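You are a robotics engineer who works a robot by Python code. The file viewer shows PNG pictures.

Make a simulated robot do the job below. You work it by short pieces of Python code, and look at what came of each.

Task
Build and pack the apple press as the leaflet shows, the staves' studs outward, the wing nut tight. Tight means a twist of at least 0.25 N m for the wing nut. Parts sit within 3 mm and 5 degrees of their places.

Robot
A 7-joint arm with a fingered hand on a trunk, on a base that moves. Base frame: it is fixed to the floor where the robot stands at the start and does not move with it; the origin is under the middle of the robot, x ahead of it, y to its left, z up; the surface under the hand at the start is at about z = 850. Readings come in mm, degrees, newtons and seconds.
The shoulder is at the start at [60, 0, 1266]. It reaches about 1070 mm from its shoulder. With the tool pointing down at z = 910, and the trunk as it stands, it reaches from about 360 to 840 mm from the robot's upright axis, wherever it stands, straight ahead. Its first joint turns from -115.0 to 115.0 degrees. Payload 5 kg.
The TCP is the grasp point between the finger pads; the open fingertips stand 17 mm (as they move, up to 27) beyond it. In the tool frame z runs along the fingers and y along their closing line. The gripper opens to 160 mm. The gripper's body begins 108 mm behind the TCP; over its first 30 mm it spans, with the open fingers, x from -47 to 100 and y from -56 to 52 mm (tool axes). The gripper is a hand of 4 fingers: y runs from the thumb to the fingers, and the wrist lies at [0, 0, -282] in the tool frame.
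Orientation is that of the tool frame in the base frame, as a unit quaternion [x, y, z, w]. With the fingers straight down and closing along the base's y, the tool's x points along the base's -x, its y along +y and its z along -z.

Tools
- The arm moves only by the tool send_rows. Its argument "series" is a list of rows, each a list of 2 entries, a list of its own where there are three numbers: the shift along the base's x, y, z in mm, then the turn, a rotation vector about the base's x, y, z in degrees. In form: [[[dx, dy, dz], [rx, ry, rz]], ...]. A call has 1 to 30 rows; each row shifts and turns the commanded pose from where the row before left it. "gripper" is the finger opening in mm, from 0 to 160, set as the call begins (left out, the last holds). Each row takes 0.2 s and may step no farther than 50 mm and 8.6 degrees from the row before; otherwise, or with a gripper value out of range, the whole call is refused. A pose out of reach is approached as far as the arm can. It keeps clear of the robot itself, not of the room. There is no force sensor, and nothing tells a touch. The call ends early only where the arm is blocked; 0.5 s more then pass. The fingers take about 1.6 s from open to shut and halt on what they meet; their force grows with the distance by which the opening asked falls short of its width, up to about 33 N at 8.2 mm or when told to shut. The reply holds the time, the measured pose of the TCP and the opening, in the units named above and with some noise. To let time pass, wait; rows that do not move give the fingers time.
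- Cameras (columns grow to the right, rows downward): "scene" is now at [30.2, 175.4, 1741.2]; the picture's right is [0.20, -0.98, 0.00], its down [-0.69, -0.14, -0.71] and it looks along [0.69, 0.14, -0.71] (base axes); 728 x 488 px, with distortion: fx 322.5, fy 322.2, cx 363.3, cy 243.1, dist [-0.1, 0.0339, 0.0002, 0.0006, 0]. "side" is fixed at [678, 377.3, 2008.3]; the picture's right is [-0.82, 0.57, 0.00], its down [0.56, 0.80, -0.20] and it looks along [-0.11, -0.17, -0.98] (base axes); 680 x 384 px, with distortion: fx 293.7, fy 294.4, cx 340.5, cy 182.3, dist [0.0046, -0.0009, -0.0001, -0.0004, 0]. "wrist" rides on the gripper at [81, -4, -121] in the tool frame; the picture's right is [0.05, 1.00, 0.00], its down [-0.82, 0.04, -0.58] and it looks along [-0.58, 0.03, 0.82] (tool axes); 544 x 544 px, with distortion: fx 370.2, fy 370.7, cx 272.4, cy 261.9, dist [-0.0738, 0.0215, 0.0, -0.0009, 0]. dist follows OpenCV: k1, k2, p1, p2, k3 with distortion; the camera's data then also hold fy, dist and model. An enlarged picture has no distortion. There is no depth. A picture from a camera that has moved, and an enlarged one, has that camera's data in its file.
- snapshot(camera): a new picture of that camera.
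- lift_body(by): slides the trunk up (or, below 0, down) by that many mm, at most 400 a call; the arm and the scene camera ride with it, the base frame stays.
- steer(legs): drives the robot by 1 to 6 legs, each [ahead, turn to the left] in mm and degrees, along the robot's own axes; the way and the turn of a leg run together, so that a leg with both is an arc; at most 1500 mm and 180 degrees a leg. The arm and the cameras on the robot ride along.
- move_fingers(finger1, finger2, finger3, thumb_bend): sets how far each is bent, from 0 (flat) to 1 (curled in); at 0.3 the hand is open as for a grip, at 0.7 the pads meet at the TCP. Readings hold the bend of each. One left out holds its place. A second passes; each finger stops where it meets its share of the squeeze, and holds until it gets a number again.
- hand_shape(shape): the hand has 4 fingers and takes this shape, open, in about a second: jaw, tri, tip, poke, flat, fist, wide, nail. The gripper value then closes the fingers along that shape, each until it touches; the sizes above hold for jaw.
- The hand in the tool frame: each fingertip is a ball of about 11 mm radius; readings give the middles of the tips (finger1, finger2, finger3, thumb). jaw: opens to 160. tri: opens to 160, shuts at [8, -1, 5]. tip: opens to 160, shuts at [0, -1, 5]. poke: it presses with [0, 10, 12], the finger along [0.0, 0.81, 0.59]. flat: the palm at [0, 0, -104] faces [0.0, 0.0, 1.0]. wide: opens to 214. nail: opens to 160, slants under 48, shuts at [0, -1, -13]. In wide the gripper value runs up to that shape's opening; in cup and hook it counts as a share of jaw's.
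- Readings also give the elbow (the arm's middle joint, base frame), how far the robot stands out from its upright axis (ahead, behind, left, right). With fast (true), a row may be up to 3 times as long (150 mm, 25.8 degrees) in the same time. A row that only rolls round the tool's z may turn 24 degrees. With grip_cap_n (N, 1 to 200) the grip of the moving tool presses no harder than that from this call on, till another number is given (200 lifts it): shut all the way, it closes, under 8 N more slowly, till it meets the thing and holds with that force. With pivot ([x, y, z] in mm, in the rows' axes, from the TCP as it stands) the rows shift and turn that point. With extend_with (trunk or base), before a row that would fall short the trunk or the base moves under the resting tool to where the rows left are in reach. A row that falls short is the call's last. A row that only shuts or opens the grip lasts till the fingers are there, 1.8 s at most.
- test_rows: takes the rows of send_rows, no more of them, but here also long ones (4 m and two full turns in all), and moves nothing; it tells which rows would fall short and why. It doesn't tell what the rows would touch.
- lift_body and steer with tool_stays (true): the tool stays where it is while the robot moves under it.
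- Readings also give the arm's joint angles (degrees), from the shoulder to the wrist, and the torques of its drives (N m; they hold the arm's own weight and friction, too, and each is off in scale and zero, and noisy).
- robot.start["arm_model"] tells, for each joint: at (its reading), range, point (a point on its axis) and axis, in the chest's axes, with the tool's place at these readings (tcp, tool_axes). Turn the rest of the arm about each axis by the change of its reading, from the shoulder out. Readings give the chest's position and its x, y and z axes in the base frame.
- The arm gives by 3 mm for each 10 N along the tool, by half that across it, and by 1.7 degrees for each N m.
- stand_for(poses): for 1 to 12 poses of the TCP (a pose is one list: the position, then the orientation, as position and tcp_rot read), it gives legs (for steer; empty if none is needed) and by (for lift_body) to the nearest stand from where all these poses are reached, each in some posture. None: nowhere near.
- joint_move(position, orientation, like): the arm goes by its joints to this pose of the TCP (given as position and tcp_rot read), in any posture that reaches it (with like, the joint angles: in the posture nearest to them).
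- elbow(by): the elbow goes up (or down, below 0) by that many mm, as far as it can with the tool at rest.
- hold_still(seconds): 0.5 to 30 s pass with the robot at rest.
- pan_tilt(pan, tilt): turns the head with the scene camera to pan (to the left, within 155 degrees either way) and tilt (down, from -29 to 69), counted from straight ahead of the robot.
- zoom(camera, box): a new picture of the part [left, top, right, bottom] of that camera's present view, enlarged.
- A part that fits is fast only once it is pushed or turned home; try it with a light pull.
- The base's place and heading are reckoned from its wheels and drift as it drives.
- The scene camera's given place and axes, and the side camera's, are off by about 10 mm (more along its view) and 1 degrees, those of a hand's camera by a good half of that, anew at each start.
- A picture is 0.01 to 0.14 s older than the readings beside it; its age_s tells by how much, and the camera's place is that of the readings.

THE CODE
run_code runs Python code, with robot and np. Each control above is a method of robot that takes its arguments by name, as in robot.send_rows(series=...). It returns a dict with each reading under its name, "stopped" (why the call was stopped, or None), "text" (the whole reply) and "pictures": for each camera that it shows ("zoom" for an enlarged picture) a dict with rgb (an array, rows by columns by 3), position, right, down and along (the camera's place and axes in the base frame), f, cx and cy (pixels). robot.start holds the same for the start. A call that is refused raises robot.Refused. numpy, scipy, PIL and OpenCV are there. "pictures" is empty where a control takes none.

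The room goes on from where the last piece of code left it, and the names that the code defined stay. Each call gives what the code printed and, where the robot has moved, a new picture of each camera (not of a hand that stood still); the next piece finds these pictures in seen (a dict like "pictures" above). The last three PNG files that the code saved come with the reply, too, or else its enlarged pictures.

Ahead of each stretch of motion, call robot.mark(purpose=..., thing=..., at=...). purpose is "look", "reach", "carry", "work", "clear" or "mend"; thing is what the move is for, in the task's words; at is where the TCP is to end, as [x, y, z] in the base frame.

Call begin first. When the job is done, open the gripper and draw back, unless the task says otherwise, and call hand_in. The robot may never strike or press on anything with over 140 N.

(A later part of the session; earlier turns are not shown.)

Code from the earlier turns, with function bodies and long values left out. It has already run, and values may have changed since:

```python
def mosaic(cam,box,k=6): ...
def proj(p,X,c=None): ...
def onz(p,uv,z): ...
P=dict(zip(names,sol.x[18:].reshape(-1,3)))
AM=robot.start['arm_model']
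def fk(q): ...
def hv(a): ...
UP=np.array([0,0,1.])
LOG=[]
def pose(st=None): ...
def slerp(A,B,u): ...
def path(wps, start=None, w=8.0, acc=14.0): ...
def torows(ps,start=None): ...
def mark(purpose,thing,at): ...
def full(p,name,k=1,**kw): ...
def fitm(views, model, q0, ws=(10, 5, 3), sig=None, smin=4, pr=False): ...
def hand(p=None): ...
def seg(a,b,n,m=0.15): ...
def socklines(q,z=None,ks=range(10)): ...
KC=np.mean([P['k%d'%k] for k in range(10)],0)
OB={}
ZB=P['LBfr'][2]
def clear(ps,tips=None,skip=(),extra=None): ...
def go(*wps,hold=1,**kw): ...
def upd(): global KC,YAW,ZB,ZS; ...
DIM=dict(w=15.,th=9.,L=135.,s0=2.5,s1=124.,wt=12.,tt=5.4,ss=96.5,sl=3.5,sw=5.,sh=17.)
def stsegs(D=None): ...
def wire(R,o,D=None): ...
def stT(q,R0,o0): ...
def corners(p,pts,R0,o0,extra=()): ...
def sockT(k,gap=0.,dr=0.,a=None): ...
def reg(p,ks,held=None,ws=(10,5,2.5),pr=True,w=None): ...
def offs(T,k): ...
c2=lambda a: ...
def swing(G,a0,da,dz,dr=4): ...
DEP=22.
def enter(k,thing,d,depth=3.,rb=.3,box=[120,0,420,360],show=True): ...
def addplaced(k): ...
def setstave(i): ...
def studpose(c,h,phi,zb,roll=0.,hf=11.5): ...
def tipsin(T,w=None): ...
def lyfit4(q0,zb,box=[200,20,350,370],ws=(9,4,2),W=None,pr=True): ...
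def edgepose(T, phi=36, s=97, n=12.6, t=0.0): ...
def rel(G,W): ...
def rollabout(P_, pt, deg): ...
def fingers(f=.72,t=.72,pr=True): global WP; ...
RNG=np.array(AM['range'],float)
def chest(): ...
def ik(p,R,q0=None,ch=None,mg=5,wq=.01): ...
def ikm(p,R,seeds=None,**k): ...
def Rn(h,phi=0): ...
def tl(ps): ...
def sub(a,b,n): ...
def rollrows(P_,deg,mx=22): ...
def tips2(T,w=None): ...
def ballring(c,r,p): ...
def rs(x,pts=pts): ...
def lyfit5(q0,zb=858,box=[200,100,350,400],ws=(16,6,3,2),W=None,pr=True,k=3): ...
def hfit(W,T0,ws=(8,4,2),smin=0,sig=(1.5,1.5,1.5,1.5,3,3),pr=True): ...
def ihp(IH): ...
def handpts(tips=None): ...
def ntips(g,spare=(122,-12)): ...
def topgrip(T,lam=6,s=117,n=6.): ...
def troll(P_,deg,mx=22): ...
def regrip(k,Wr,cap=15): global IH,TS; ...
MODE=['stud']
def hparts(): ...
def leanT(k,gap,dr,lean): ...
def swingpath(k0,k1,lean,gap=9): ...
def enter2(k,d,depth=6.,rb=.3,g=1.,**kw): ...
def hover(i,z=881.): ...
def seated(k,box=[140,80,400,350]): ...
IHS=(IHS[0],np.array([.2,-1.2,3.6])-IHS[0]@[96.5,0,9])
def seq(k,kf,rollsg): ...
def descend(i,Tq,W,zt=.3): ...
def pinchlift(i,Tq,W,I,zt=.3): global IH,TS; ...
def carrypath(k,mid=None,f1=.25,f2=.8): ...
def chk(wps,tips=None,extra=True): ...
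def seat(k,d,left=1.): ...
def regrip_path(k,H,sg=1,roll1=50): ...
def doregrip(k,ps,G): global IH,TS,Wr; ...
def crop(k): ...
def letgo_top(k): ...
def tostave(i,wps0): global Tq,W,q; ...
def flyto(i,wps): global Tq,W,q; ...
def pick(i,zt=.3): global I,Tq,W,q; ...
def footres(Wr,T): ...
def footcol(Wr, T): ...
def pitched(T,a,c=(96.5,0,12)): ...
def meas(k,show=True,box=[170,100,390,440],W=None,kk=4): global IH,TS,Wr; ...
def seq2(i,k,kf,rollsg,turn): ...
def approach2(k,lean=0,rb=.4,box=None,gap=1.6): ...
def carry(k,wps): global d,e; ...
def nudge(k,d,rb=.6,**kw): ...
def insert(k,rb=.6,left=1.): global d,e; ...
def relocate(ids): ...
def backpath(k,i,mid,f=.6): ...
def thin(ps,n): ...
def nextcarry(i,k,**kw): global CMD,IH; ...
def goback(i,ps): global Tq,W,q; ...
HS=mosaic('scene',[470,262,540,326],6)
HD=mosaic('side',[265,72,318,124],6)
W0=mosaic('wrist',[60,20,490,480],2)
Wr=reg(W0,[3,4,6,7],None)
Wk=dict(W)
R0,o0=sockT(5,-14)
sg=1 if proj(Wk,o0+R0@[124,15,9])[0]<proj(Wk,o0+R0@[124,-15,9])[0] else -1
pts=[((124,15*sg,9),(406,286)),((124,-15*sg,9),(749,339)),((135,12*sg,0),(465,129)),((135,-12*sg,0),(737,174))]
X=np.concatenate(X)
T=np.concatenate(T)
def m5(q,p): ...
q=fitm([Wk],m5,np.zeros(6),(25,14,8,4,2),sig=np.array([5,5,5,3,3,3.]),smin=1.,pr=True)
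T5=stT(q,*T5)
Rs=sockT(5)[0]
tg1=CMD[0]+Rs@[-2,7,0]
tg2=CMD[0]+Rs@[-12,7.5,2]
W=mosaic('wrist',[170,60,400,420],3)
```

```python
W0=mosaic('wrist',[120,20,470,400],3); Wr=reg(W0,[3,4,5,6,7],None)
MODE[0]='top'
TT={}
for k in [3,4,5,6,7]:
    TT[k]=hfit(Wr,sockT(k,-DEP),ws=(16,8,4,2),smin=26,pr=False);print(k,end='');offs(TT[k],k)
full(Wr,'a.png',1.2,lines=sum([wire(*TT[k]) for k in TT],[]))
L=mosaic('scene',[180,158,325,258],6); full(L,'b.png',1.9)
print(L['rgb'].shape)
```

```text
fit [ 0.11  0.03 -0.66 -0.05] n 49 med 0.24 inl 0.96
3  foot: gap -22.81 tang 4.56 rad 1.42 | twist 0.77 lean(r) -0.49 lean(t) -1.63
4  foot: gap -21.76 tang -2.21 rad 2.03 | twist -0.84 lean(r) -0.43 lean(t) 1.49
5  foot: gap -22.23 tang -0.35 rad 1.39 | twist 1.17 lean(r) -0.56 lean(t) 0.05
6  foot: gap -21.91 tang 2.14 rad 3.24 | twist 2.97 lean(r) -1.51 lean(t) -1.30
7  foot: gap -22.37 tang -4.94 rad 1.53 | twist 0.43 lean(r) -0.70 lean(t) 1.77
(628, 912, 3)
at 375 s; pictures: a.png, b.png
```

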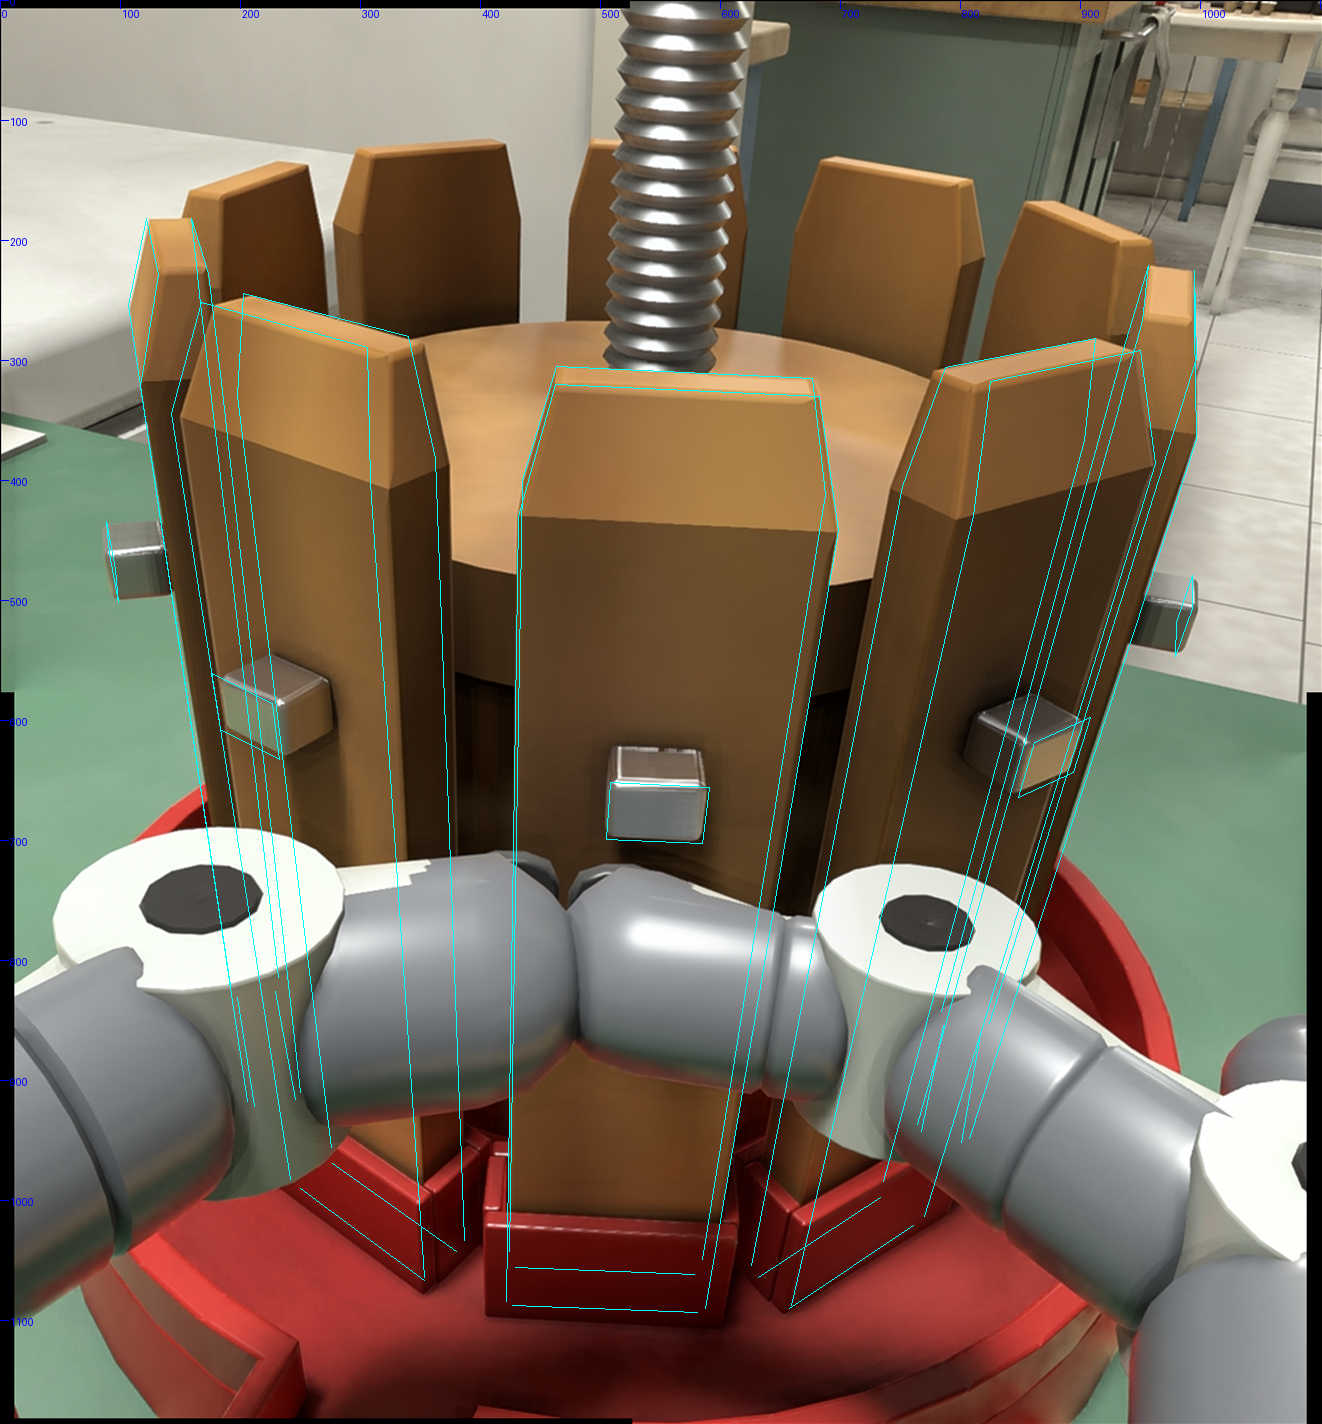

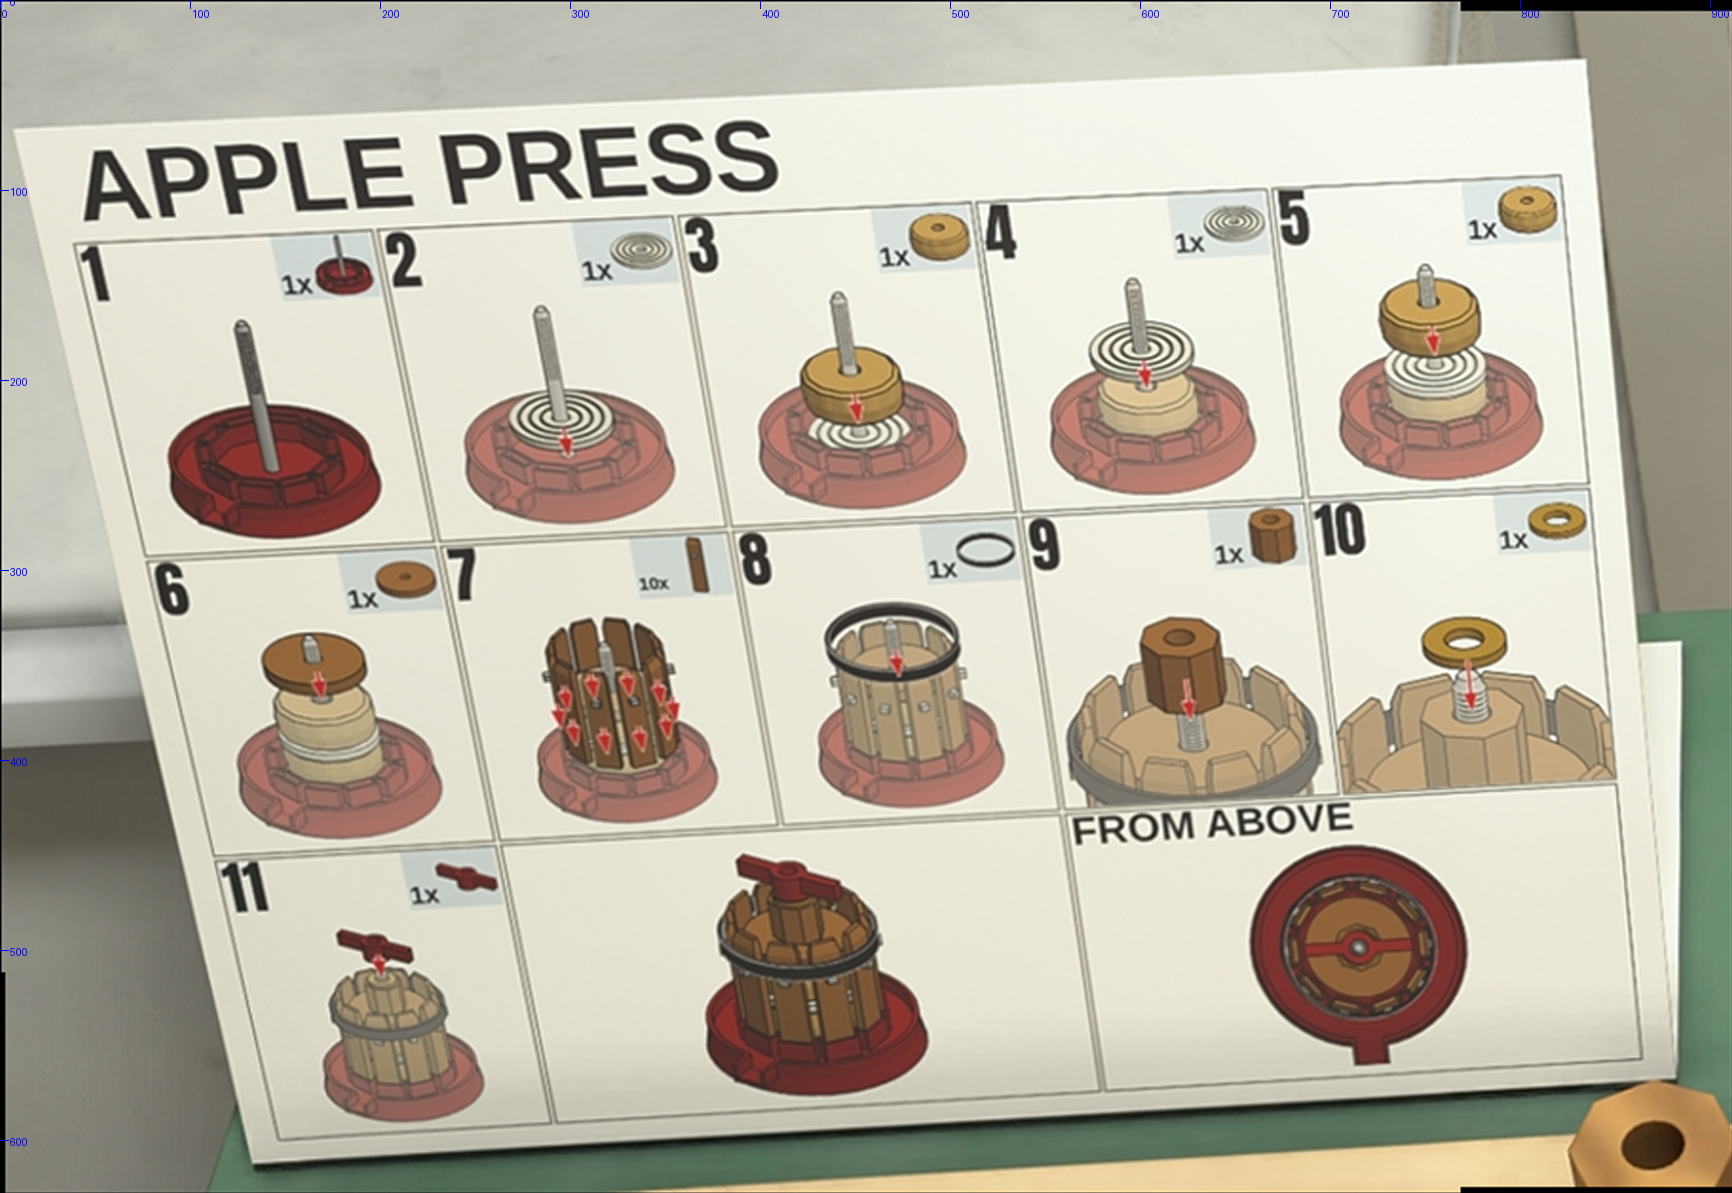

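```python
print(HS['rgb'].shape,HD['rgb'].shape,HS['position'],HD['position'])
full(HS,'a.png',1.5 if HS['rgb'].shape[1]<1200 else 1); full(HD,'b.png',2 if HD['rgb'].shape[1]<900 else 1)
print(P)
```

```text
(518, 777, 3) (384, 679, 3) [  -2.6  231.4 1732.7] [ 678.   377.3 2008.3]
{'LBfr': array([704.86, 232.55, 857.74]), 'LBnr': array([375.59, 230.23, 857.74]), 'LBnl': array([372.55, 729.38, 857.74]), 'LBfl': array([701.63, 731.94, 857.77]), 'RBfl': array([ 849.32, -136.33,  857.72]), 'RBfr': array([ 848.53, -345.6 ,  857.72]), 'Tfr': array([ 940.56, -370.85,  848.89]), 'Tnl': array([334.75, 764.45, 848.89]), 's0': array([491.85, 264.57, 874.92]), 's1': array([442.06, 313.32, 874.93]), 's2': array([491.  , 360.6 , 874.92]), 's3': array([490.53, 408.49, 874.96]), 's4': array([490.2 , 456.59, 874.94]), 's5': array([489.95, 504.34, 874.93]), 's6': array([476.91, 597.55, 874.94]), 's7': array([489.09, 648.5 , 874.95]), 's8': array([488.62, 696.6 , 874.94]), 's9': array([547.62, 555.05, 874.94]), 'peg': array([665.32, 276.76, 873.28]), 'block': array([664.82, 333.77, 900.2 ]), 'nut': array([585.06, 301.3 , 884.02]), 'tip': array([ 702.  ,   -3.03, 1043.34]), 'cakeF': array([ 781.16, -249.45,  896.41]), 'cakeN': array([ 652.91, -254.72,  896.44]), 'plate': array([623.83, 426.37, 883.2 ]), 'matR': array([623.49, 546.61, 876.38]), 'matL': array([622.6 , 666.5 , 876.44]), 'washer': array([420.25, 549.88, 863.89]), 'RBnl': array([ 409.79, -134.32,  857.74]), 'RBnr': array([ 409.12, -343.75,  857.74]), 'm4': array([626.45, 544.26, 917.56]), 'k0': array([759.57,  21.7 , 892.45]), 'k1': array([734.15,  51.13, 892.46]), 'k2': array([696.29,  60.1 , 892.5 ]), 'k3': array([660.49,  44.92, 892.45]), 'k4': array([640.39,  11.73, 892.45]), 'k5': array([643.64, -26.93, 892.45]), 'k6': array([669.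  , -56.31, 892.45]), 'k7': array([706.8 , -65.18, 892.45]), 'k8': array([742.59, -50.14, 892.45]), 'k9': array([763.08, -17.11, 892.45]), 'm5': array([ 705.67,   -5.21, 1068.97])}
at 375 s; pictures: a.png, b.png
```

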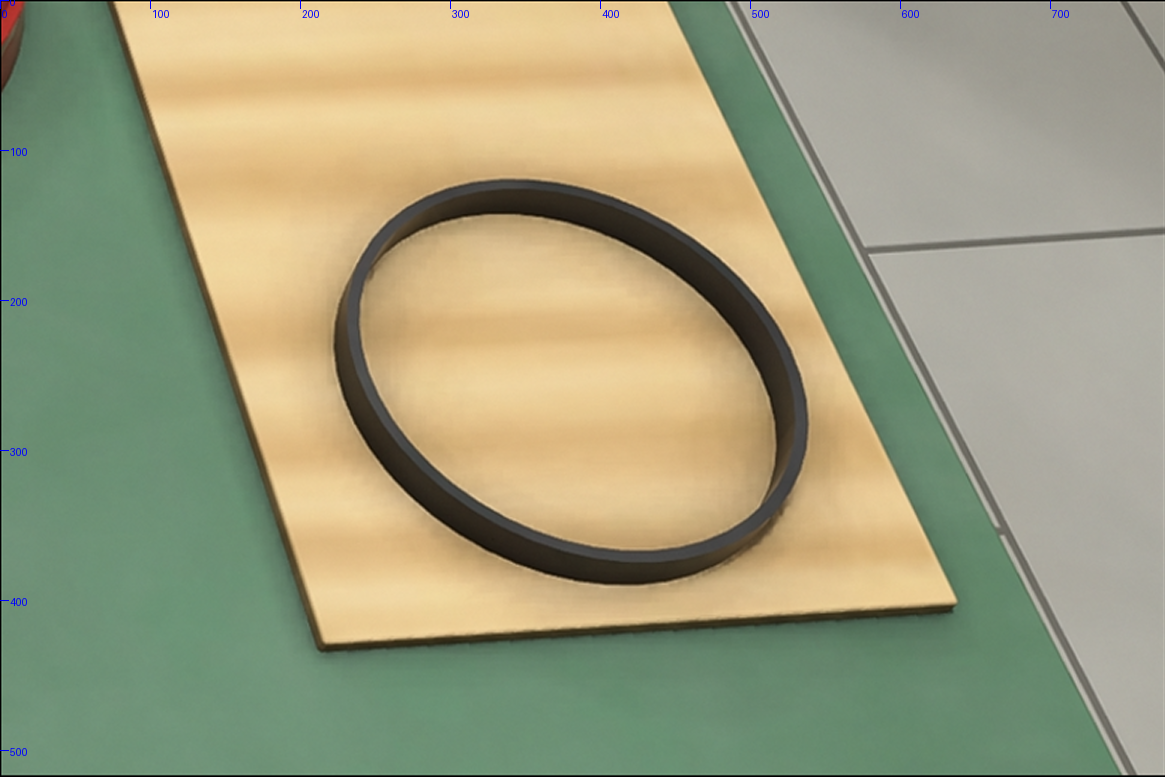

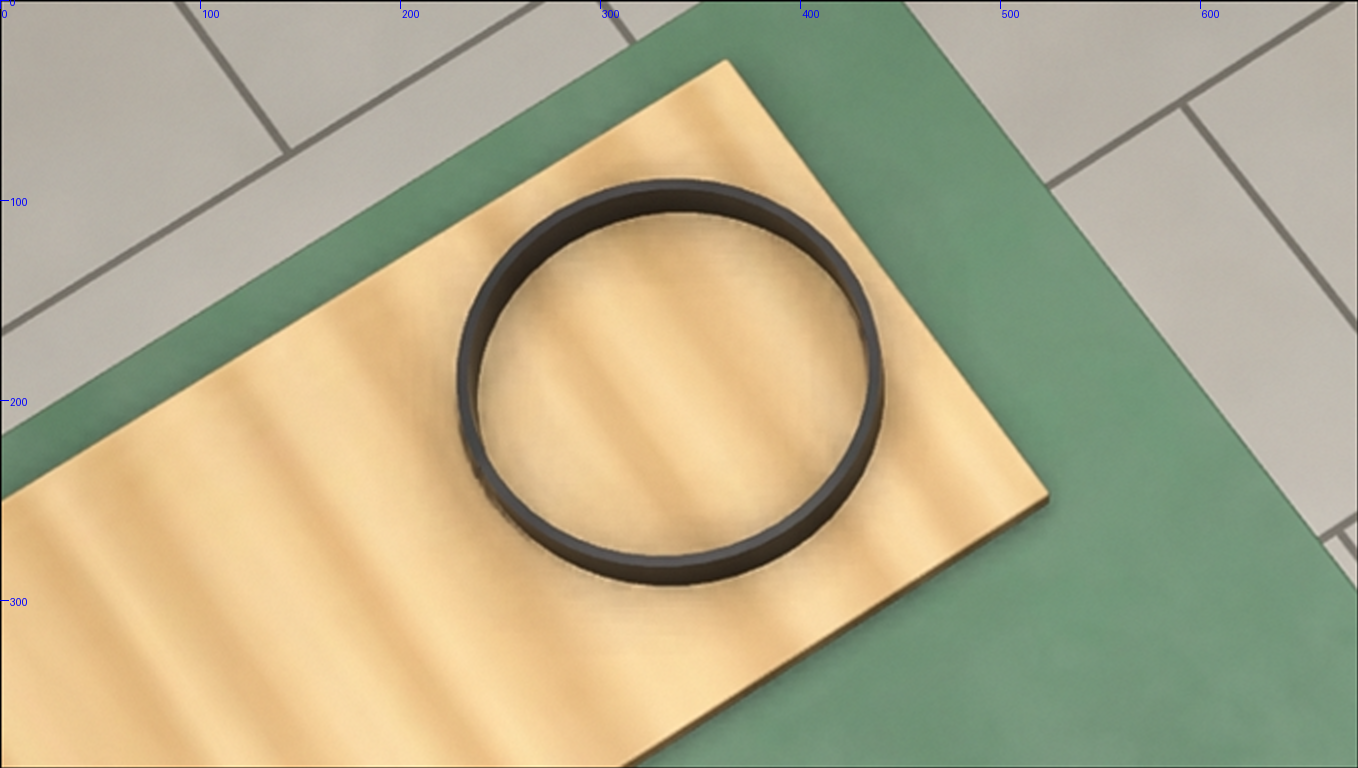

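```python
def hoopX(c,ro,ri,h,cam,R=np.eye(3),n=120,lim=.25,mask=None):
    # silhouette edges of a hoop (bottom centre c) seen from cam
    a=np.linspace(0,2*np.pi,n,endpoint=False);u=np.c_[np.cos(a),np.sin(a),0*a];t=np.c_[-np.sin(a),np.cos(a),0*a]
    v=(np.array(cam)-c)@R;vv=v[None,:2]-u[:,:2]*ro;f=(u[:,:2]*vv).sum(1)/np.maximum(np.linalg.norm(vv,axis=1),1e-6)
    return u,t,f
def hoopm(p0,c0,lim=.45):
    out={}
    def m(q,p):
        if id(p) not in out: out[id(p)]=hoopX(c0,74,70,14,p['position'])
        u,t,f=out[id(p)];c=np.r_[q[:2],ZB];N=f>lim;F=f<-lim
        X=np.r_[c+u[N]*q[2],c+u[N]*q[3]+[0,0,q[4]],c+u[F]*q[2]+[0,0,q[4]],c+u[F]*q[3]];return X,np.r_[t[N],t[N],t[F],t[F]]
    return m
def circ(c,r,R=np.eye(3),n=73):
    a=np.linspace(0,2*np.pi,n);return np.array(c,float)+np.c_[r*np.cos(a),r*np.sin(a),0*a]@R.T
print(ZB)
for i,p in enumerate([HS,HD]):
    q=fitm([p],hoopm(p,np.array([501,-249,ZB])),[501,-249,74.5,70,14],(8,4,2),pr=True)
    c=np.r_[q[:2],ZB]
    full(p,'ab'[i]+'.png',2,lines=[circ(c,q[2]),circ(c,q[3]),circ(c+[0,0,q[4]],q[2]),circ(c+[0,0,q[4]],q[3])])
print(onz(HS,(213,429),ZB),onz(HS,(638,401),ZB),onz(HD,(363,30),ZB),onz(HD,(524,246),ZB))
```

```text
857.7386005324485
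  fit [ 497.73 -243.94   74.76   70.54   15.73] n 168 med 0.07 inl 1.0
  fit [ 497.16 -244.28   74.75   70.65   15.74] n 168 med 0.05 inl 1.0
[ 409.97 -133.37  857.74] [ 409.8  -344.29  857.74] [ 409.8  -344.13  857.74] [ 409.98 -135.69  857.74]
at 375 s; pictures: a.png, b.png
```

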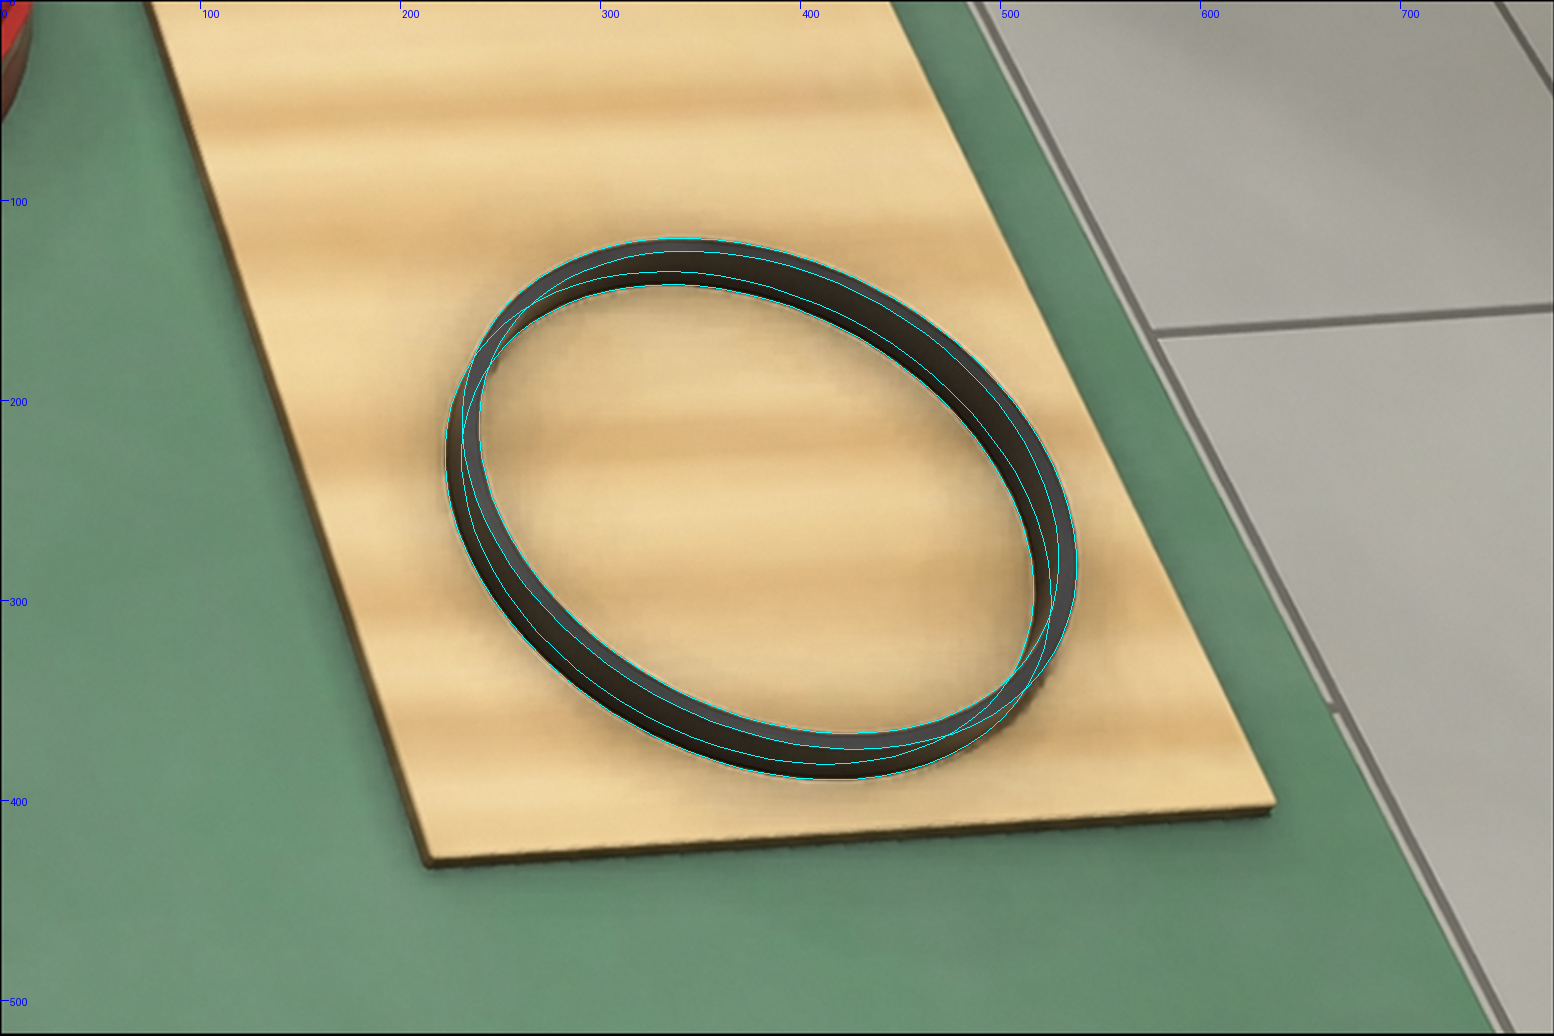

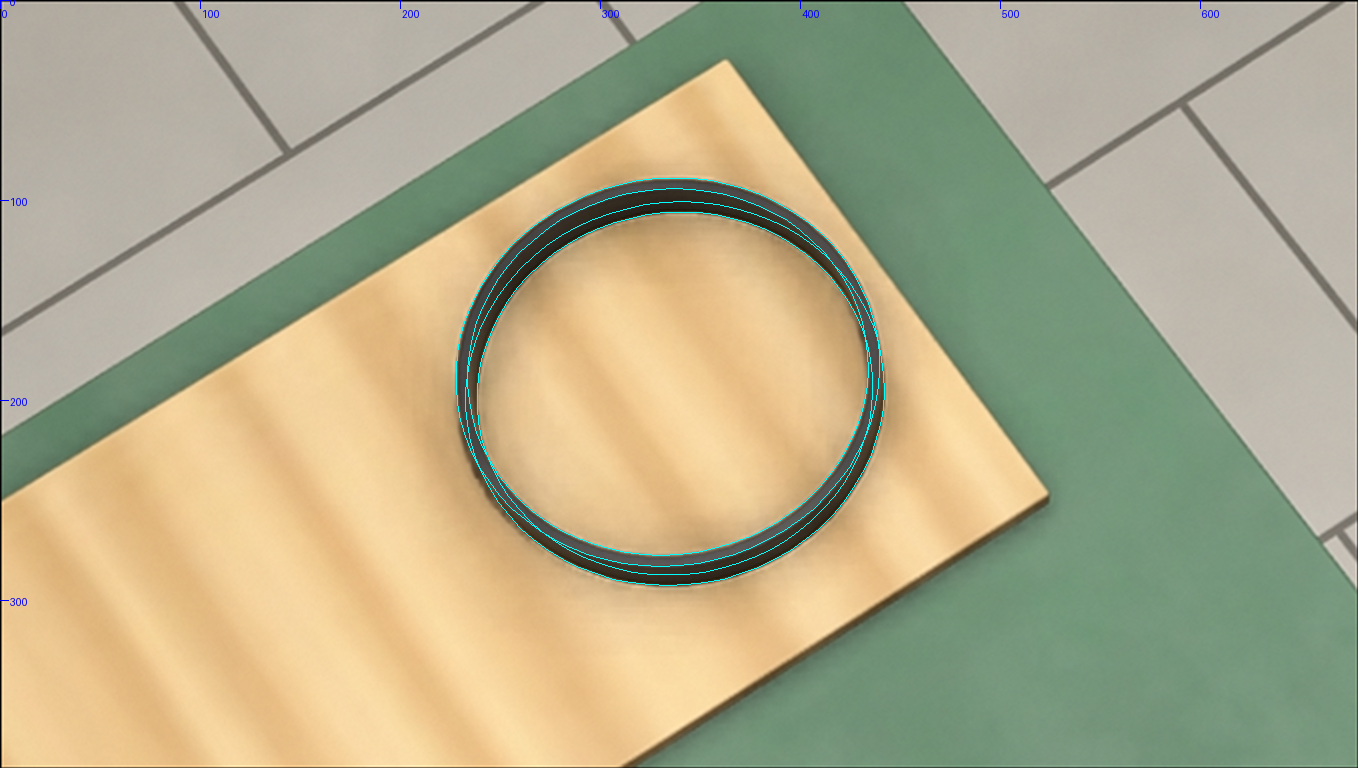

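```python
print(list(OB))
HC=np.array([497.5,-244.1,ZB]);HRO,HRI,HH=74.7,70.6,15.8
def Rv(h): return np.stack([hv(h),np.cross(-UP,hv(h)),-UP],1)
print(Rv(0),Rn(0,0))
JT=[[30,91,6],[0,91,6],[-30,91,6],[0,-93,4]]
n5=hv(YAW+180)
Rh=Rv(5)
hov=HC+[0,0,17+55]-Rh@[0,-1,0]*0
p1=path([(CMD[0]+25*n5+[0,0,3],None,14,12),(CMD[0]+62*n5+[0,0,32],slerp(CMD[1],Rh,.15),30)])
p2=path([(np.array([520,-170,1010.]),slerp(CMD[1],Rh,.7),42,70),(hov,Rh,30)],start=p1[-1])
clear(p1[1:],ntips(0,(95,4)));clear(p2,[[30,124,-15],[0,91,16],[-30,124,-15],[0,-93,14]])
print(len(p1),len(p2)); print(tl(p1+p2))
```

```text
['table', 'spindle', 'tray', 'sockets', 'leaflet', 'block', 'peg', 'nut', 'hoop', 'stack', 'stands', 'stands2', 'stands3', 'pl8', 'ps8', 'pl9', 'ps9', 'pl0', 'ps0', 'pl1', 'ps1', 'pl2', 'ps2', 'pl7', 'ps7', 'pl6', 'ps6', 'pl3', 'ps3', 'pl4', 'ps4', 'pl5', 'ps5']
[[ 1.  0. -0.]
 [ 0. -1. -0.]
 [ 0.  0. -1.]] [[ 1.  0. -0.]
 [ 0. -1. -0.]
 [ 0.  0. -1.]]
clear 4 {}
clear 12 {}
5 12
would fall short: row 13, 14, 15, 16, 17 (row 13: joint 7 at its end (1 is at the shoulder); short by 7.0 mm and 2.0 degrees; another posture of the arm reaches the last pose; with extend_with the robot looks for a place from which the rows are in reach)
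fingertips at the last pose, as now bent (base frame): [[538.0, -336.0, 925.0], [500.0, -251.0, 943.0], [478.0, -341.0, 926.0], [499.0, -233.0, 9
at 375 s; pictures: scene, wrist, side
```

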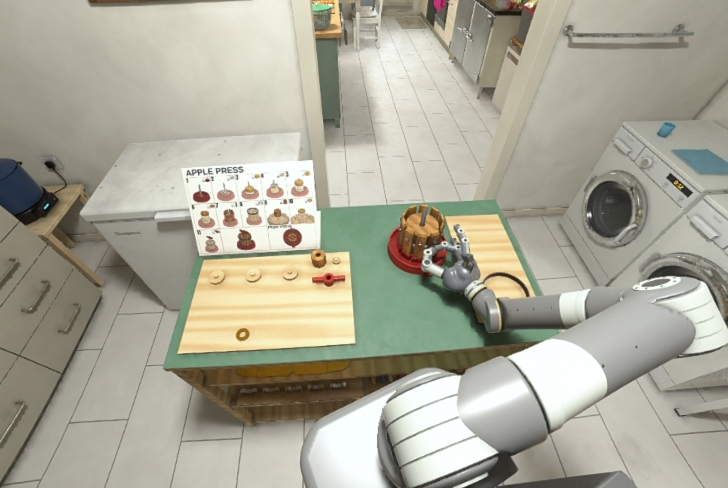

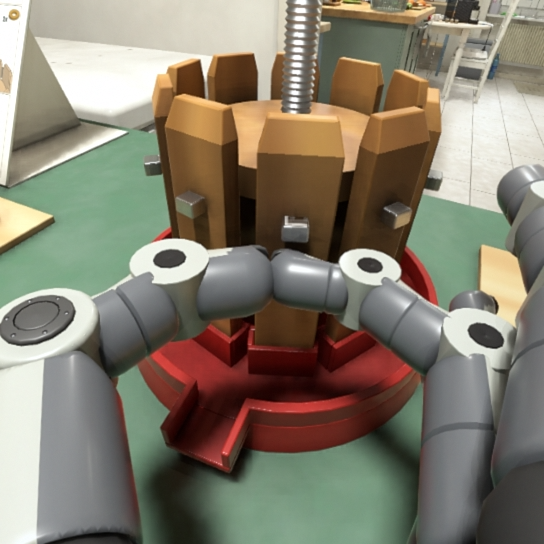

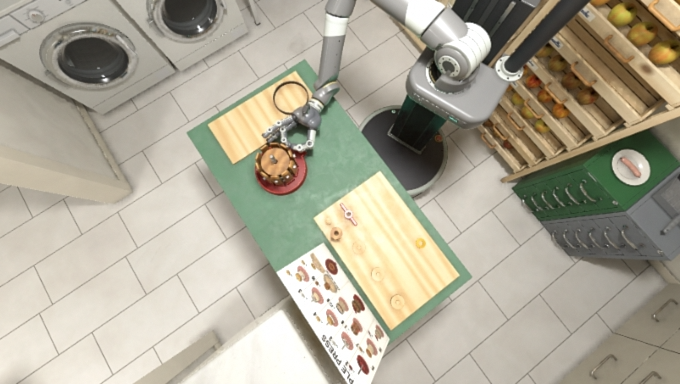

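```python
for h in (-30,25,45,70,100):
    Rh=Rv(h)
    p1=path([(CMD[0]+25*n5+[0,0,3],None,14,12),(CMD[0]+62*n5+[0,0,32],slerp(CMD[1],Rh,.15),30)])
    p2=path([(np.array([520,-170,1010.]),slerp(CMD[1],Rh,.7),42,70),(hov,Rh,30)],start=p1[-1])
    r=robot.test_rows(series=torows(p1+p2)); print(h,len(p1+p2),r['text'][:900].replace('\n',' | '),'\n')
print(r.keys())
```

```text
-30 20 would fall short: row 15, 16, 17, 18, 19 (row 15: joint 7 at its end (1 is at the shoulder); short by 21.0 mm and 7.0 degrees; another posture of the arm reaches the last pose; with extend_with the robot looks for a place from which the rows are in reach) | fingertips at the last pose, as now bent (base frame): [[478.0, -341.0, 925.0], [497.0, -250.0, 944.0], [426.0, -311.0, 926.0], [506.0, -235.0, 946.0]] 

25 17 would fall short: row 16, 17 (row 16: joint 7 at its end (1 is at the shoulder); short by 19.0 mm and 4.0 degrees; another posture of the arm reaches the last pose; with extend_with the robot looks for a place from which the rows are in reach) | fingertips at the last pose, as now bent (base frame): [[567.0, -318.0, 925.0], [503.0, -251.0, 944.0], [512.0, -343.0, 926.0], [495.0, -234.0, 946.0]] 

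45 17 every row is in reach | fingertips at the last pose, as now bent (base frame): [[588.0, -291.0, 925.0], [505.0, -249.0, 943.0], [545.0, -333.0, 926.0], [492.0, -237.0, 945.0]] 

70 19 every row is in reach | fingertips at the last pose, as now bent (base frame): [[599.0, -249.0, 925.0], [506.0, -247.0, 943.0], [579.0, -305.0, 926.0], [489.0, -241.0, 945.0]] 

100 26 every row is in reach | fingertips at the last pose, as now bent (base frame): [[588.0, -199.0, 925.0], [507.0, -243.0, 944.0], [598.0, -258.0, 926.0], [489.0, -246.0, 946.0]] 

dict_keys(['stopped', 'text', 'every row is in reach', 'fingertips at the last pose, as now bent (base frame)', 'pictures'])
at 375 s; pictures: scene, wrist, side
```

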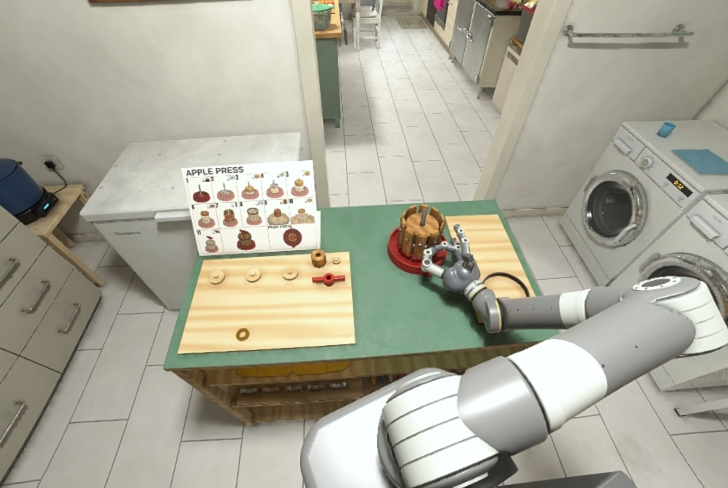

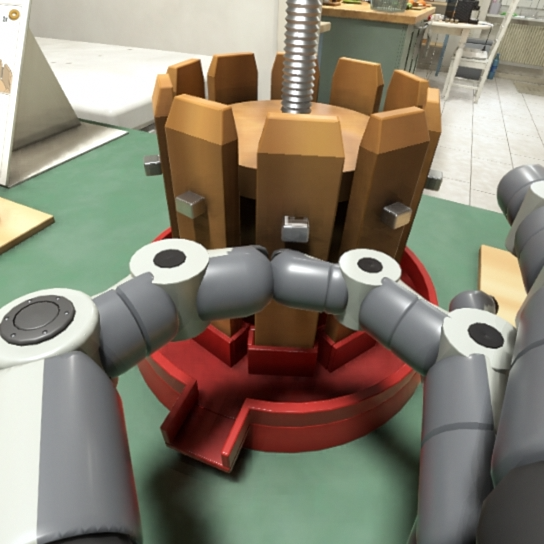

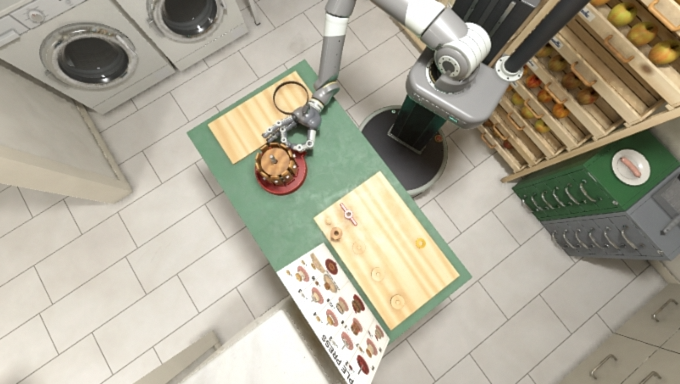

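```python
print(RNG)
Rh=Rv(70)
p1=path([(CMD[0]+25*n5+[0,0,3],None,14,12),(CMD[0]+62*n5+[0,0,32],slerp(CMD[1],Rh,.15),30)])
p2=path([(np.array([520,-170,1010.]),slerp(CMD[1],Rh,.7),42,70),(hov,Rh,30)],start=p1[-1])
q=None
for p,R in (p1+p2)[::2]+[p2[-1]]+[(HC+[0,0,17],Rh),(HC+[60,60,200],Rh),(np.r_[KC[:2],1080],Rh),(np.r_[KC[:2],989],Rh),(np.array([663,334,900]),Rh)]:
    q,e=ik(p,R,q);print(p.round(),q,e)
clear(p1[1:],ntips(0,(95,4)));clear(p2,[[30,124,-15],[0,91,16],[-30,124,-15],[0,-93,14]])
```

```text
[[-112.  112.]
 [ -18.  155.]
 [-147.  147.]
 [   2.  147.]
 [-164.  164.]
 [-164.  164.]
 [-172.  172.]]
[619. -29. 954.] [ 99.  78.  32. 113. -73. -64. 100.] 0.0
[594. -40. 966.] [100.  72.  30. 116. -76. -63. 101.] 0.0
[575. -48. 982.] [100.  63.  28. 120. -79. -59. 104.] 0.0
[569. -54. 986.] [ 99.  59.  27. 120. -82. -57. 106.] 0.0
[558. -81. 992.] [ 94.  51.  23. 118. -91. -54. 115.] 0.0
[ 543. -117.  999.] [  86.   42.   15.  115. -105.  -51.  127.] 0.0
[ 528. -153.  999.] [  76.   38.    6.  110. -120.  -50.  139.] 0.0
[ 514. -191.  984.] [  65.   39.   -4.  105. -134.  -48.  148.] 0.0
[ 502. -228.  947.] [  55.   44.  -12.  101. -145.  -45.  152.] 0.0
[ 498. -244.  930.] [  51.   47.  -16.   99. -149.  -43.  154.] 0.0
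[ 498. -244.  930.] [  51.   47.  -16.   99. -149.  -43.  154.] 0.0
[ 498. -244.  875.] [  53.   53.  -14.   97. -149.  -38.  151.] 0.0
[ 558. -184. 1058.] [  34.   37.  -28.   96. -143.  -61.  167.] 0.0
[ 701.   -3. 1080.] [ -8.  62. -73.  90. -90. -85. 167.] 30.8
[701.  -3. 989.] [ -5.  68. -65.  88. -90. -79. 167.] 17.1
[663 334 900] [-29.  61. -45. 102. -90. -47. 167.] 58.1
clear 5 {'ps5': (24.4, 0, [0.0, 9.0, -11.0])}
clear 13 {}
at 375 s; pictures: none, as the robot has not moved
```

```python
last=None
for s in LOG:
    p,R=pose(s)
    if last is None or np.abs(np.array(s['joint angles'])-last).max()>25:
        last=np.array(s['joint angles'])
        print(s['time'],p.round(),'tilt',round(np.degrees(np.arccos(-R[2,2]))),'xaz',round(np.degrees(np.arctan2(R[1,0],R[0,0]))),np.round(s['joint angles']),s['robot x, y, heading'])
print(AM)
```

```text
8.3 [ 495.  444. 1139.] tilt 0 xaz -159 [ -6.  21.  11. 104. -22.  65. -89.] [21.5, 111.3, 21.3]
12.8 [578. 516. 970.] tilt 30 xaz -145 [-21.  38.  -5. 114. -21.  -3. -62.] [21.4, 111.3, 21.4]
20.8 [ 697.   -7. 1070.] tilt 30 xaz -145 [  85.   48.   55.  101.  -32.   38. -144.] [21.4, 111.3, 21.4]
28.8 [ 744. -259.  955.] tilt 30 xaz -170 [  83.   68.   42.   71.  -33.   39. -142.] [21.4, 111.3, 21.4]
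36.0 [ 695.   -1. 1087.] tilt 29 xaz -150 [  84.   43.   53.  103.  -28.   36. -138.] [21.4, 111.3, 21.4]
45.4 [607. 655. 924.] tilt 30 xaz -145 [-24.  54.   0.  90. -37.  10. -49.] [21.4, 111.3, 21.4]
54.5 [ 696.   -4. 1065.] tilt 30 xaz -145 [  87.   50.   58.  102.  -37.   38. -139.] [21.4, 111.3, 21.4]
75.2 [622. 426. 935.] tilt 1 xaz -92 [  22.   61.   44.   87.  -65.   63. -136.] [21.4, 111.3, 21.4]
81.9 [ 700.    1. 1068.] tilt 1 xaz -117 [  60.   49.   42.   81.  -55.   76. -165.] [21.4, 111.3, 21.4]
90.2 [494. 506. 913.] tilt 35 xaz -180 [  9.  71.  35.  68. -39.  90. -75.] [21.4, 111.3, 21.4]
98.7 [ 694.   85. 1003.] tilt 54 xaz 95 [ -2.  53. -10.  92. -76.  68.  33.] [21.4, 111.3, 21.4]
104.6 [697.  61. 987.] tilt 12 xaz 95 [ 33.  45.  13.  92. -44.  52.   2.] [21.4, 111.3, 21.4]
111.3 [ 743.  -53. 1016.] tilt 13 xaz -50 [ 37.  65.  -5.  46. -22.  98.  90.] [21.4, 111.3, 21.4]
121.5 [551. 550. 907.] tilt 45 xaz 86 [ 35.  69.  48. 108.  -0.   2.   8.] [21.4, 111.3, 21.4]
137.0 [542. 554. 914.] tilt 0 xaz -95 [   3.   60.   36.   86.  -57.   57. -121.] [21.4, 111.3, 21.4]
149.9 [698.  68. 999.] tilt 85 xaz -91 [  -6.   75.  -12.   73.  -98.  105. -156.] [21.4, 111.3, 21.4]
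157.8 [ 694.   90. 1022.] tilt 10 xaz -143 [  39.   45.   26.   89.  -52.   63. -121.] [21.4, 111.3, 21.4]
161.0 [699.  58. 984.] tilt 6 xaz 95 [ 29.  45.   4.  90. -26.  50. -13.] [21.4, 111.3, 21.4]
167.5 [ 772.  -22. 1006.] tilt 10 xaz -14 [ 27.  69. -18.  40. -14.  98.  56.] [21.4, 111.3, 21.4]
175.2 [491. 263. 884.] tilt 0 xaz 0 [ -3.  41.  -8. 123.  13.  20.  86.] [21.4, 111.3, 21.4]
182.9 [655.  50. 998.] tilt 84 xaz -51 [-48.  87. -52. 117. 109. -33. 103.] [21.4, 111.3, 21.4]
190.6 [ 641.   69. 1056.] tilt 8 xaz 0 [ 14.  30. -17. 106.  -2.  44.  66.] [21.4, 111.3, 21.4]
193.8 [661.  46. 985.] tilt 6 xaz 131 [ 38.  40.  12. 100. -28.  41. -46.] [21.4, 111.3, 21.4]
200.5 [ 768.   20. 1009.] tilt 10 xaz 22 [ 22.  63. -16.  52. -18.  88.  30.] [21.4, 111.3, 21.4]
209.1 [494. 358. 883.] tilt 0 xaz 0 [-16.  44. -11. 116.  14.  25.  95.] [21.4, 111.3, 21.4]
218.0 [656.  49. 998.] tilt 90 xaz -84 [-50.  94. -53. 114. 121. -36.  99.] [21.4, 111.3, 21.4]
225.9 [ 641.   68. 1056.] tilt 8 xaz 0 [ 14.  30. -16. 106.  -3.  44.  66.] [21.4, 111.3, 21.4]
229.0 [661.  44. 984.] tilt 6 xaz 131 [ 38.  40.  11. 100. -26.  41. -47.] [21.4, 111.3, 21.4]
234.6 [ 742.   54. 1006.] tilt 11 xaz 58 [ 18.  52.  -9.  72. -22.  68.  11.] [21.4, 111.3, 21.4]
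246.2 [443. 314. 882.] tilt 0 xaz 173 [  6.  40.  12. 128. -35.  17. -33.] [21.4, 111.3, 21.4]
253.9 [694.  69. 997.] tilt 88 xaz -92 [  -6.   77.  -12.   71. -101.  109. -158.] [21.4, 111.3, 21.4]
261.4 [609. 228. 988.] tilt 10 xaz -141 [  30.   44.   30.  100.  -53.   62. -106.] [21.4, 111.3, 21.4]
266.8 [492. 404. 882.] tilt 0 xaz 0 [-20.  46. -10. 112.  11.  28. 101.] [21.4, 111.3, 21.4]
274.6 [637. -33. 997.] tilt 83 xaz 16 [ 74.  61.  10. 118. -45. -88. 115.] [21.4, 111.3, 21.4]
286.1 [643. -29. 984.] tilt 6 xaz -157 [  3.  55. -52.  98.  42.  66. 170.] [21.4, 111.3, 21.4]
291.8 [ 705.  -75. 1008.] tilt 12 xaz -86 [ 24.  60. -37.  68.  18.  86. 106.] [21.4, 111.3, 21.4]
301.0 [492. 452. 882.] tilt 0 xaz -1 [-29.  49. -16. 106.  18.  33.  98.] [21.4, 111.3, 21.4]
310.6 [666. -64. 996.] tilt 83 xaz 58 [ 97.  89.  52.  74.   0.  79. -58.] [21.4, 111.3, 21.4]
320.3 [477. 593. 882.] tilt 0 xaz -2 [  5.  68.  49.  89. 136. -62.  16.] [21.4, 111.4, 21.4]
328.7 [655.  48. 996.] tilt 89 xaz -46 [  -3.   65.   -7.  115.  101. -100.  123.] [21.4, 111.4, 21.4]
337.8 [489. 648. 882.] tilt 0 xaz 0 [ -3.  72.  47.  76. 142. -66.  10.] [21.4, 111.4, 21.4]
347.1 [631.  12. 994.] tilt 84 xaz -14 [   5.   68.  -23.  134.   58. -119.  157.] [21.4, 111.4, 21.4]
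357.6 [491. 696. 882.] tilt 0 xaz 0 [ -8.  77.  50.  64. 143. -73.  10.] [21.4, 111.4, 21.4]
365.5 [ 554.  204. 1012.] tilt 27 xaz 5 [ 65.  32.  53. 138.  77. -22.  14.] [21.4, 111.3, 21.4]
369.5 [640. -34. 999.] tilt 89 xaz 20 [102.  78.  38. 114. -73. -61.  99.] [21.4, 111.4, 21.4]
{'at': [-6.23, 20.87, 10.8, 104.4, -22.2, 64.61, -88.56], 'range': [[-112.0, 112.0], [-18.0, 155.0], [-147.0, 147.0], [2.0, 147.0], [-164.0, 164.0], [-164.0, 164.0], [-172.0, 172.0]], 'point': [[59.9, -0.1, -99.9], [59.9, -0.1, 0.1], [101.0, 4.3, 108.5], [232.2, 26.1, 347.7], [352.2, 64.0, 308.2], [559.6, 135.5, 155.5], [559.6, 135.5, 85.5]], 'axis': [[0.0, 0.0001, -1.0], [-0.1086, 0.9941, 0.0001], [0.3541, 0.0386, 0.9344], [-0.2806, 0.9575, 0.0668], [0.776, 0.2673, -0.5713], [-0.0217, 0.8658, -0.4999], [0.0003, 0.0004, -1.0]], 'slides': [False, False, False, False, False, False, False], 'tcp': [559.7, 135.6, -126.2], 'tool_axes': [[-1.0, -0.0001, -0.0003], [-0.0001, 1.0, 0.0004], [0.0003, 0.0004, -1.0]]}
at 375 s; pictures: none, as the robot has not moved
```

```python
def fkw(q):
    c,A=chest();t,R,_,_=fk(q);return c+A@t,A@R
def jline(qa,qb,n=16): return [fkw(np.array(qa)+(np.array(qb)-np.array(qa))*u) for u in np.linspace(0,1,n)]
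Rh=Rv(0)
pe=(CMD[0]+62*n5+[0,0,50],slerp(CMD[1],Rh,.2))
qa,e=ik(*pe);print(qa,e)
hov=HC+[0,0,17+60]
for q0 in ([60,45,0,100,-10,40,30],[80,50,30,100,-40,40,40],[70,45,15,100,-25,40,35]):
    qb,e=ik(hov,Rh,q0);print(qb,e)
    J=jline(qa,qb)
    print(np.array([np.r_[p,np.degrees(np.arccos(-R[2,2]))] for p,R in J])[::2].round().tolist())
    clear(J,[[30,124,-15],[0,91,16],[-30,124,-15],[0,-93,14]]);clear(J,ntips(0,(95,4)))
    q=qb
    for p in (HC+[0,0,17],HC+[60,60,200],np.r_[KC[:2],1080],np.r_[KC[:2],989],np.array([663,334,900])):
        q,e=ik(p,Rh,q);print('    ',p.round(),q,e)
```

```text
[102.  55.  32. 129. -67. -51. 102.] 0.0
[62. 45. -3. 99. -8. 42. 34.] 0.0
[[570.0, -50.0, 1006.0, 69.0], [566.0, -113.0, 944.0, 55.0], [548.0, -172.0, 901.0, 42.0], [523.0, -221.0, 876.0, 31.0], [498.0, -256.0, 869.0, 22.0], [480.0, -275.0, 876.0, 14.0], [473.0, -277.0, 894.0, 9.0], [481.0, -262.0, 919.0, 3.0]]
clear 16 {'table': (-32.6, 8, [0.0, -93.0, 14.0]), 'hoop': (-18.5, 11, [0.0, -93.0, 8.0])}
clear 16 {'hoop': (-9.9, 6, [-30.0, 95.0, 4.0]), 'table': (2.8, 7, [-30.0, 95.0, 4.0])}
     [ 498. -244.  875.] [62. 52. -2. 97. -6. 36. 36.] 0.0
     [ 558. -184. 1058.] [ 53.  34.  -3.  96. -14.  58.  39.] 0.0
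     [ 701.   -3. 1080.] [ 33.  41.  -2.  81. -18.  69.  58.] 0.0
     [701.  -3. 989.] [ 33.  48.  -1.  83. -14.  58.  61.] 0.0
     [663 334 900] [ 1. 54. -2. 87. -9. 46. 95.] 0.0
[ 80.  47.  21.  99. -37.  45.  55.] 0.0
[[570.0, -50.0, 1006.0, 69.0], [574.0, -103.0, 961.0, 58.0], [569.0, -153.0, 927.0, 47.0], [556.0, -197.0, 906.0, 37.0], [539.0, -230.0, 896.0, 27.0], [522.0, -252.0, 896.0, 19.0], [507.0, -260.0, 906.0, 11.0], [496.0, -255.0, 924.0, 4.0]]
clear 16 {'hoop': (-3.8, 11, [0.0, -93.0, 14.0]), 'table': (-1.2, 9, [0.0, -93.0, 14.0])}
clear 16 {'hoop': (8.6, 7, [-30.0, 95.0, 4.0]), 'table': (22.1, 8, [-30.0, 95.0, 4.0])}
     [ 498. -244.  875.] [ 78.  54.  19.  97. -38.  39.  58.] 0.0
     [ 558. -184. 1058.] [ 74.  37.  26.  96. -35.  60.  54.] 0.0
     [ 701.   -3. 1080.] [ 51.  43.  26.  81. -40.  71.  71.] 0.0
     [701.  -3. 989.] [ 50.  50.  24.  83. -40.  61.  76.] 0.0
     [663 334 900] [ 18.  56.  22.  87. -40.  49. 114.] 0.0
[ 71.  45.   9.  99. -22.  42.  45.] 0.0
[[570.0, -50.0, 1006.0, 69.0], [571.0, -109.0, 954.0, 57.0], [561.0, -164.0, 916.0, 45.0], [543.0, -210.0, 894.0, 34.0], [523.0, -245.0, 886.0, 25.0], [506.0, -265.0, 890.0, 17.0], [495.0, -270.0, 903.0, 10.0], [493.0, -260.0, 925.0, 4.0]]
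clear 16 {'hoop': (-17.1, 11, [0.0, -93.0, 14.0]), 'table': (-13.4, 8, [0.0, -93.0, 14.0])}
clear 16 {'hoop': (3.8, 7, [-30.0, 95.0, 4.0]), 'table': (16.3, 7, [-30.0, 95.0, 4.0])}
     [ 498. -244.  875.] [ 70.  52.   8.  97. -22.  37.  48.] 0.0
     [ 558. -184. 1058.] [ 64.  35.  11.  96. -24.  59.  47.] 0.0
     [ 701.   -3. 1080.] [ 42.  41.  12.  81. -28.  69.  64.] 0.0
     [701.  -3. 989.] [ 41.  48.  11.  83. -27.  58.  69.] 0.0
     [663 334 900] [  9.  54.   9.  87. -24.  46. 105.] 0.0
at 375 s; pictures: none, as the robot has not moved
```

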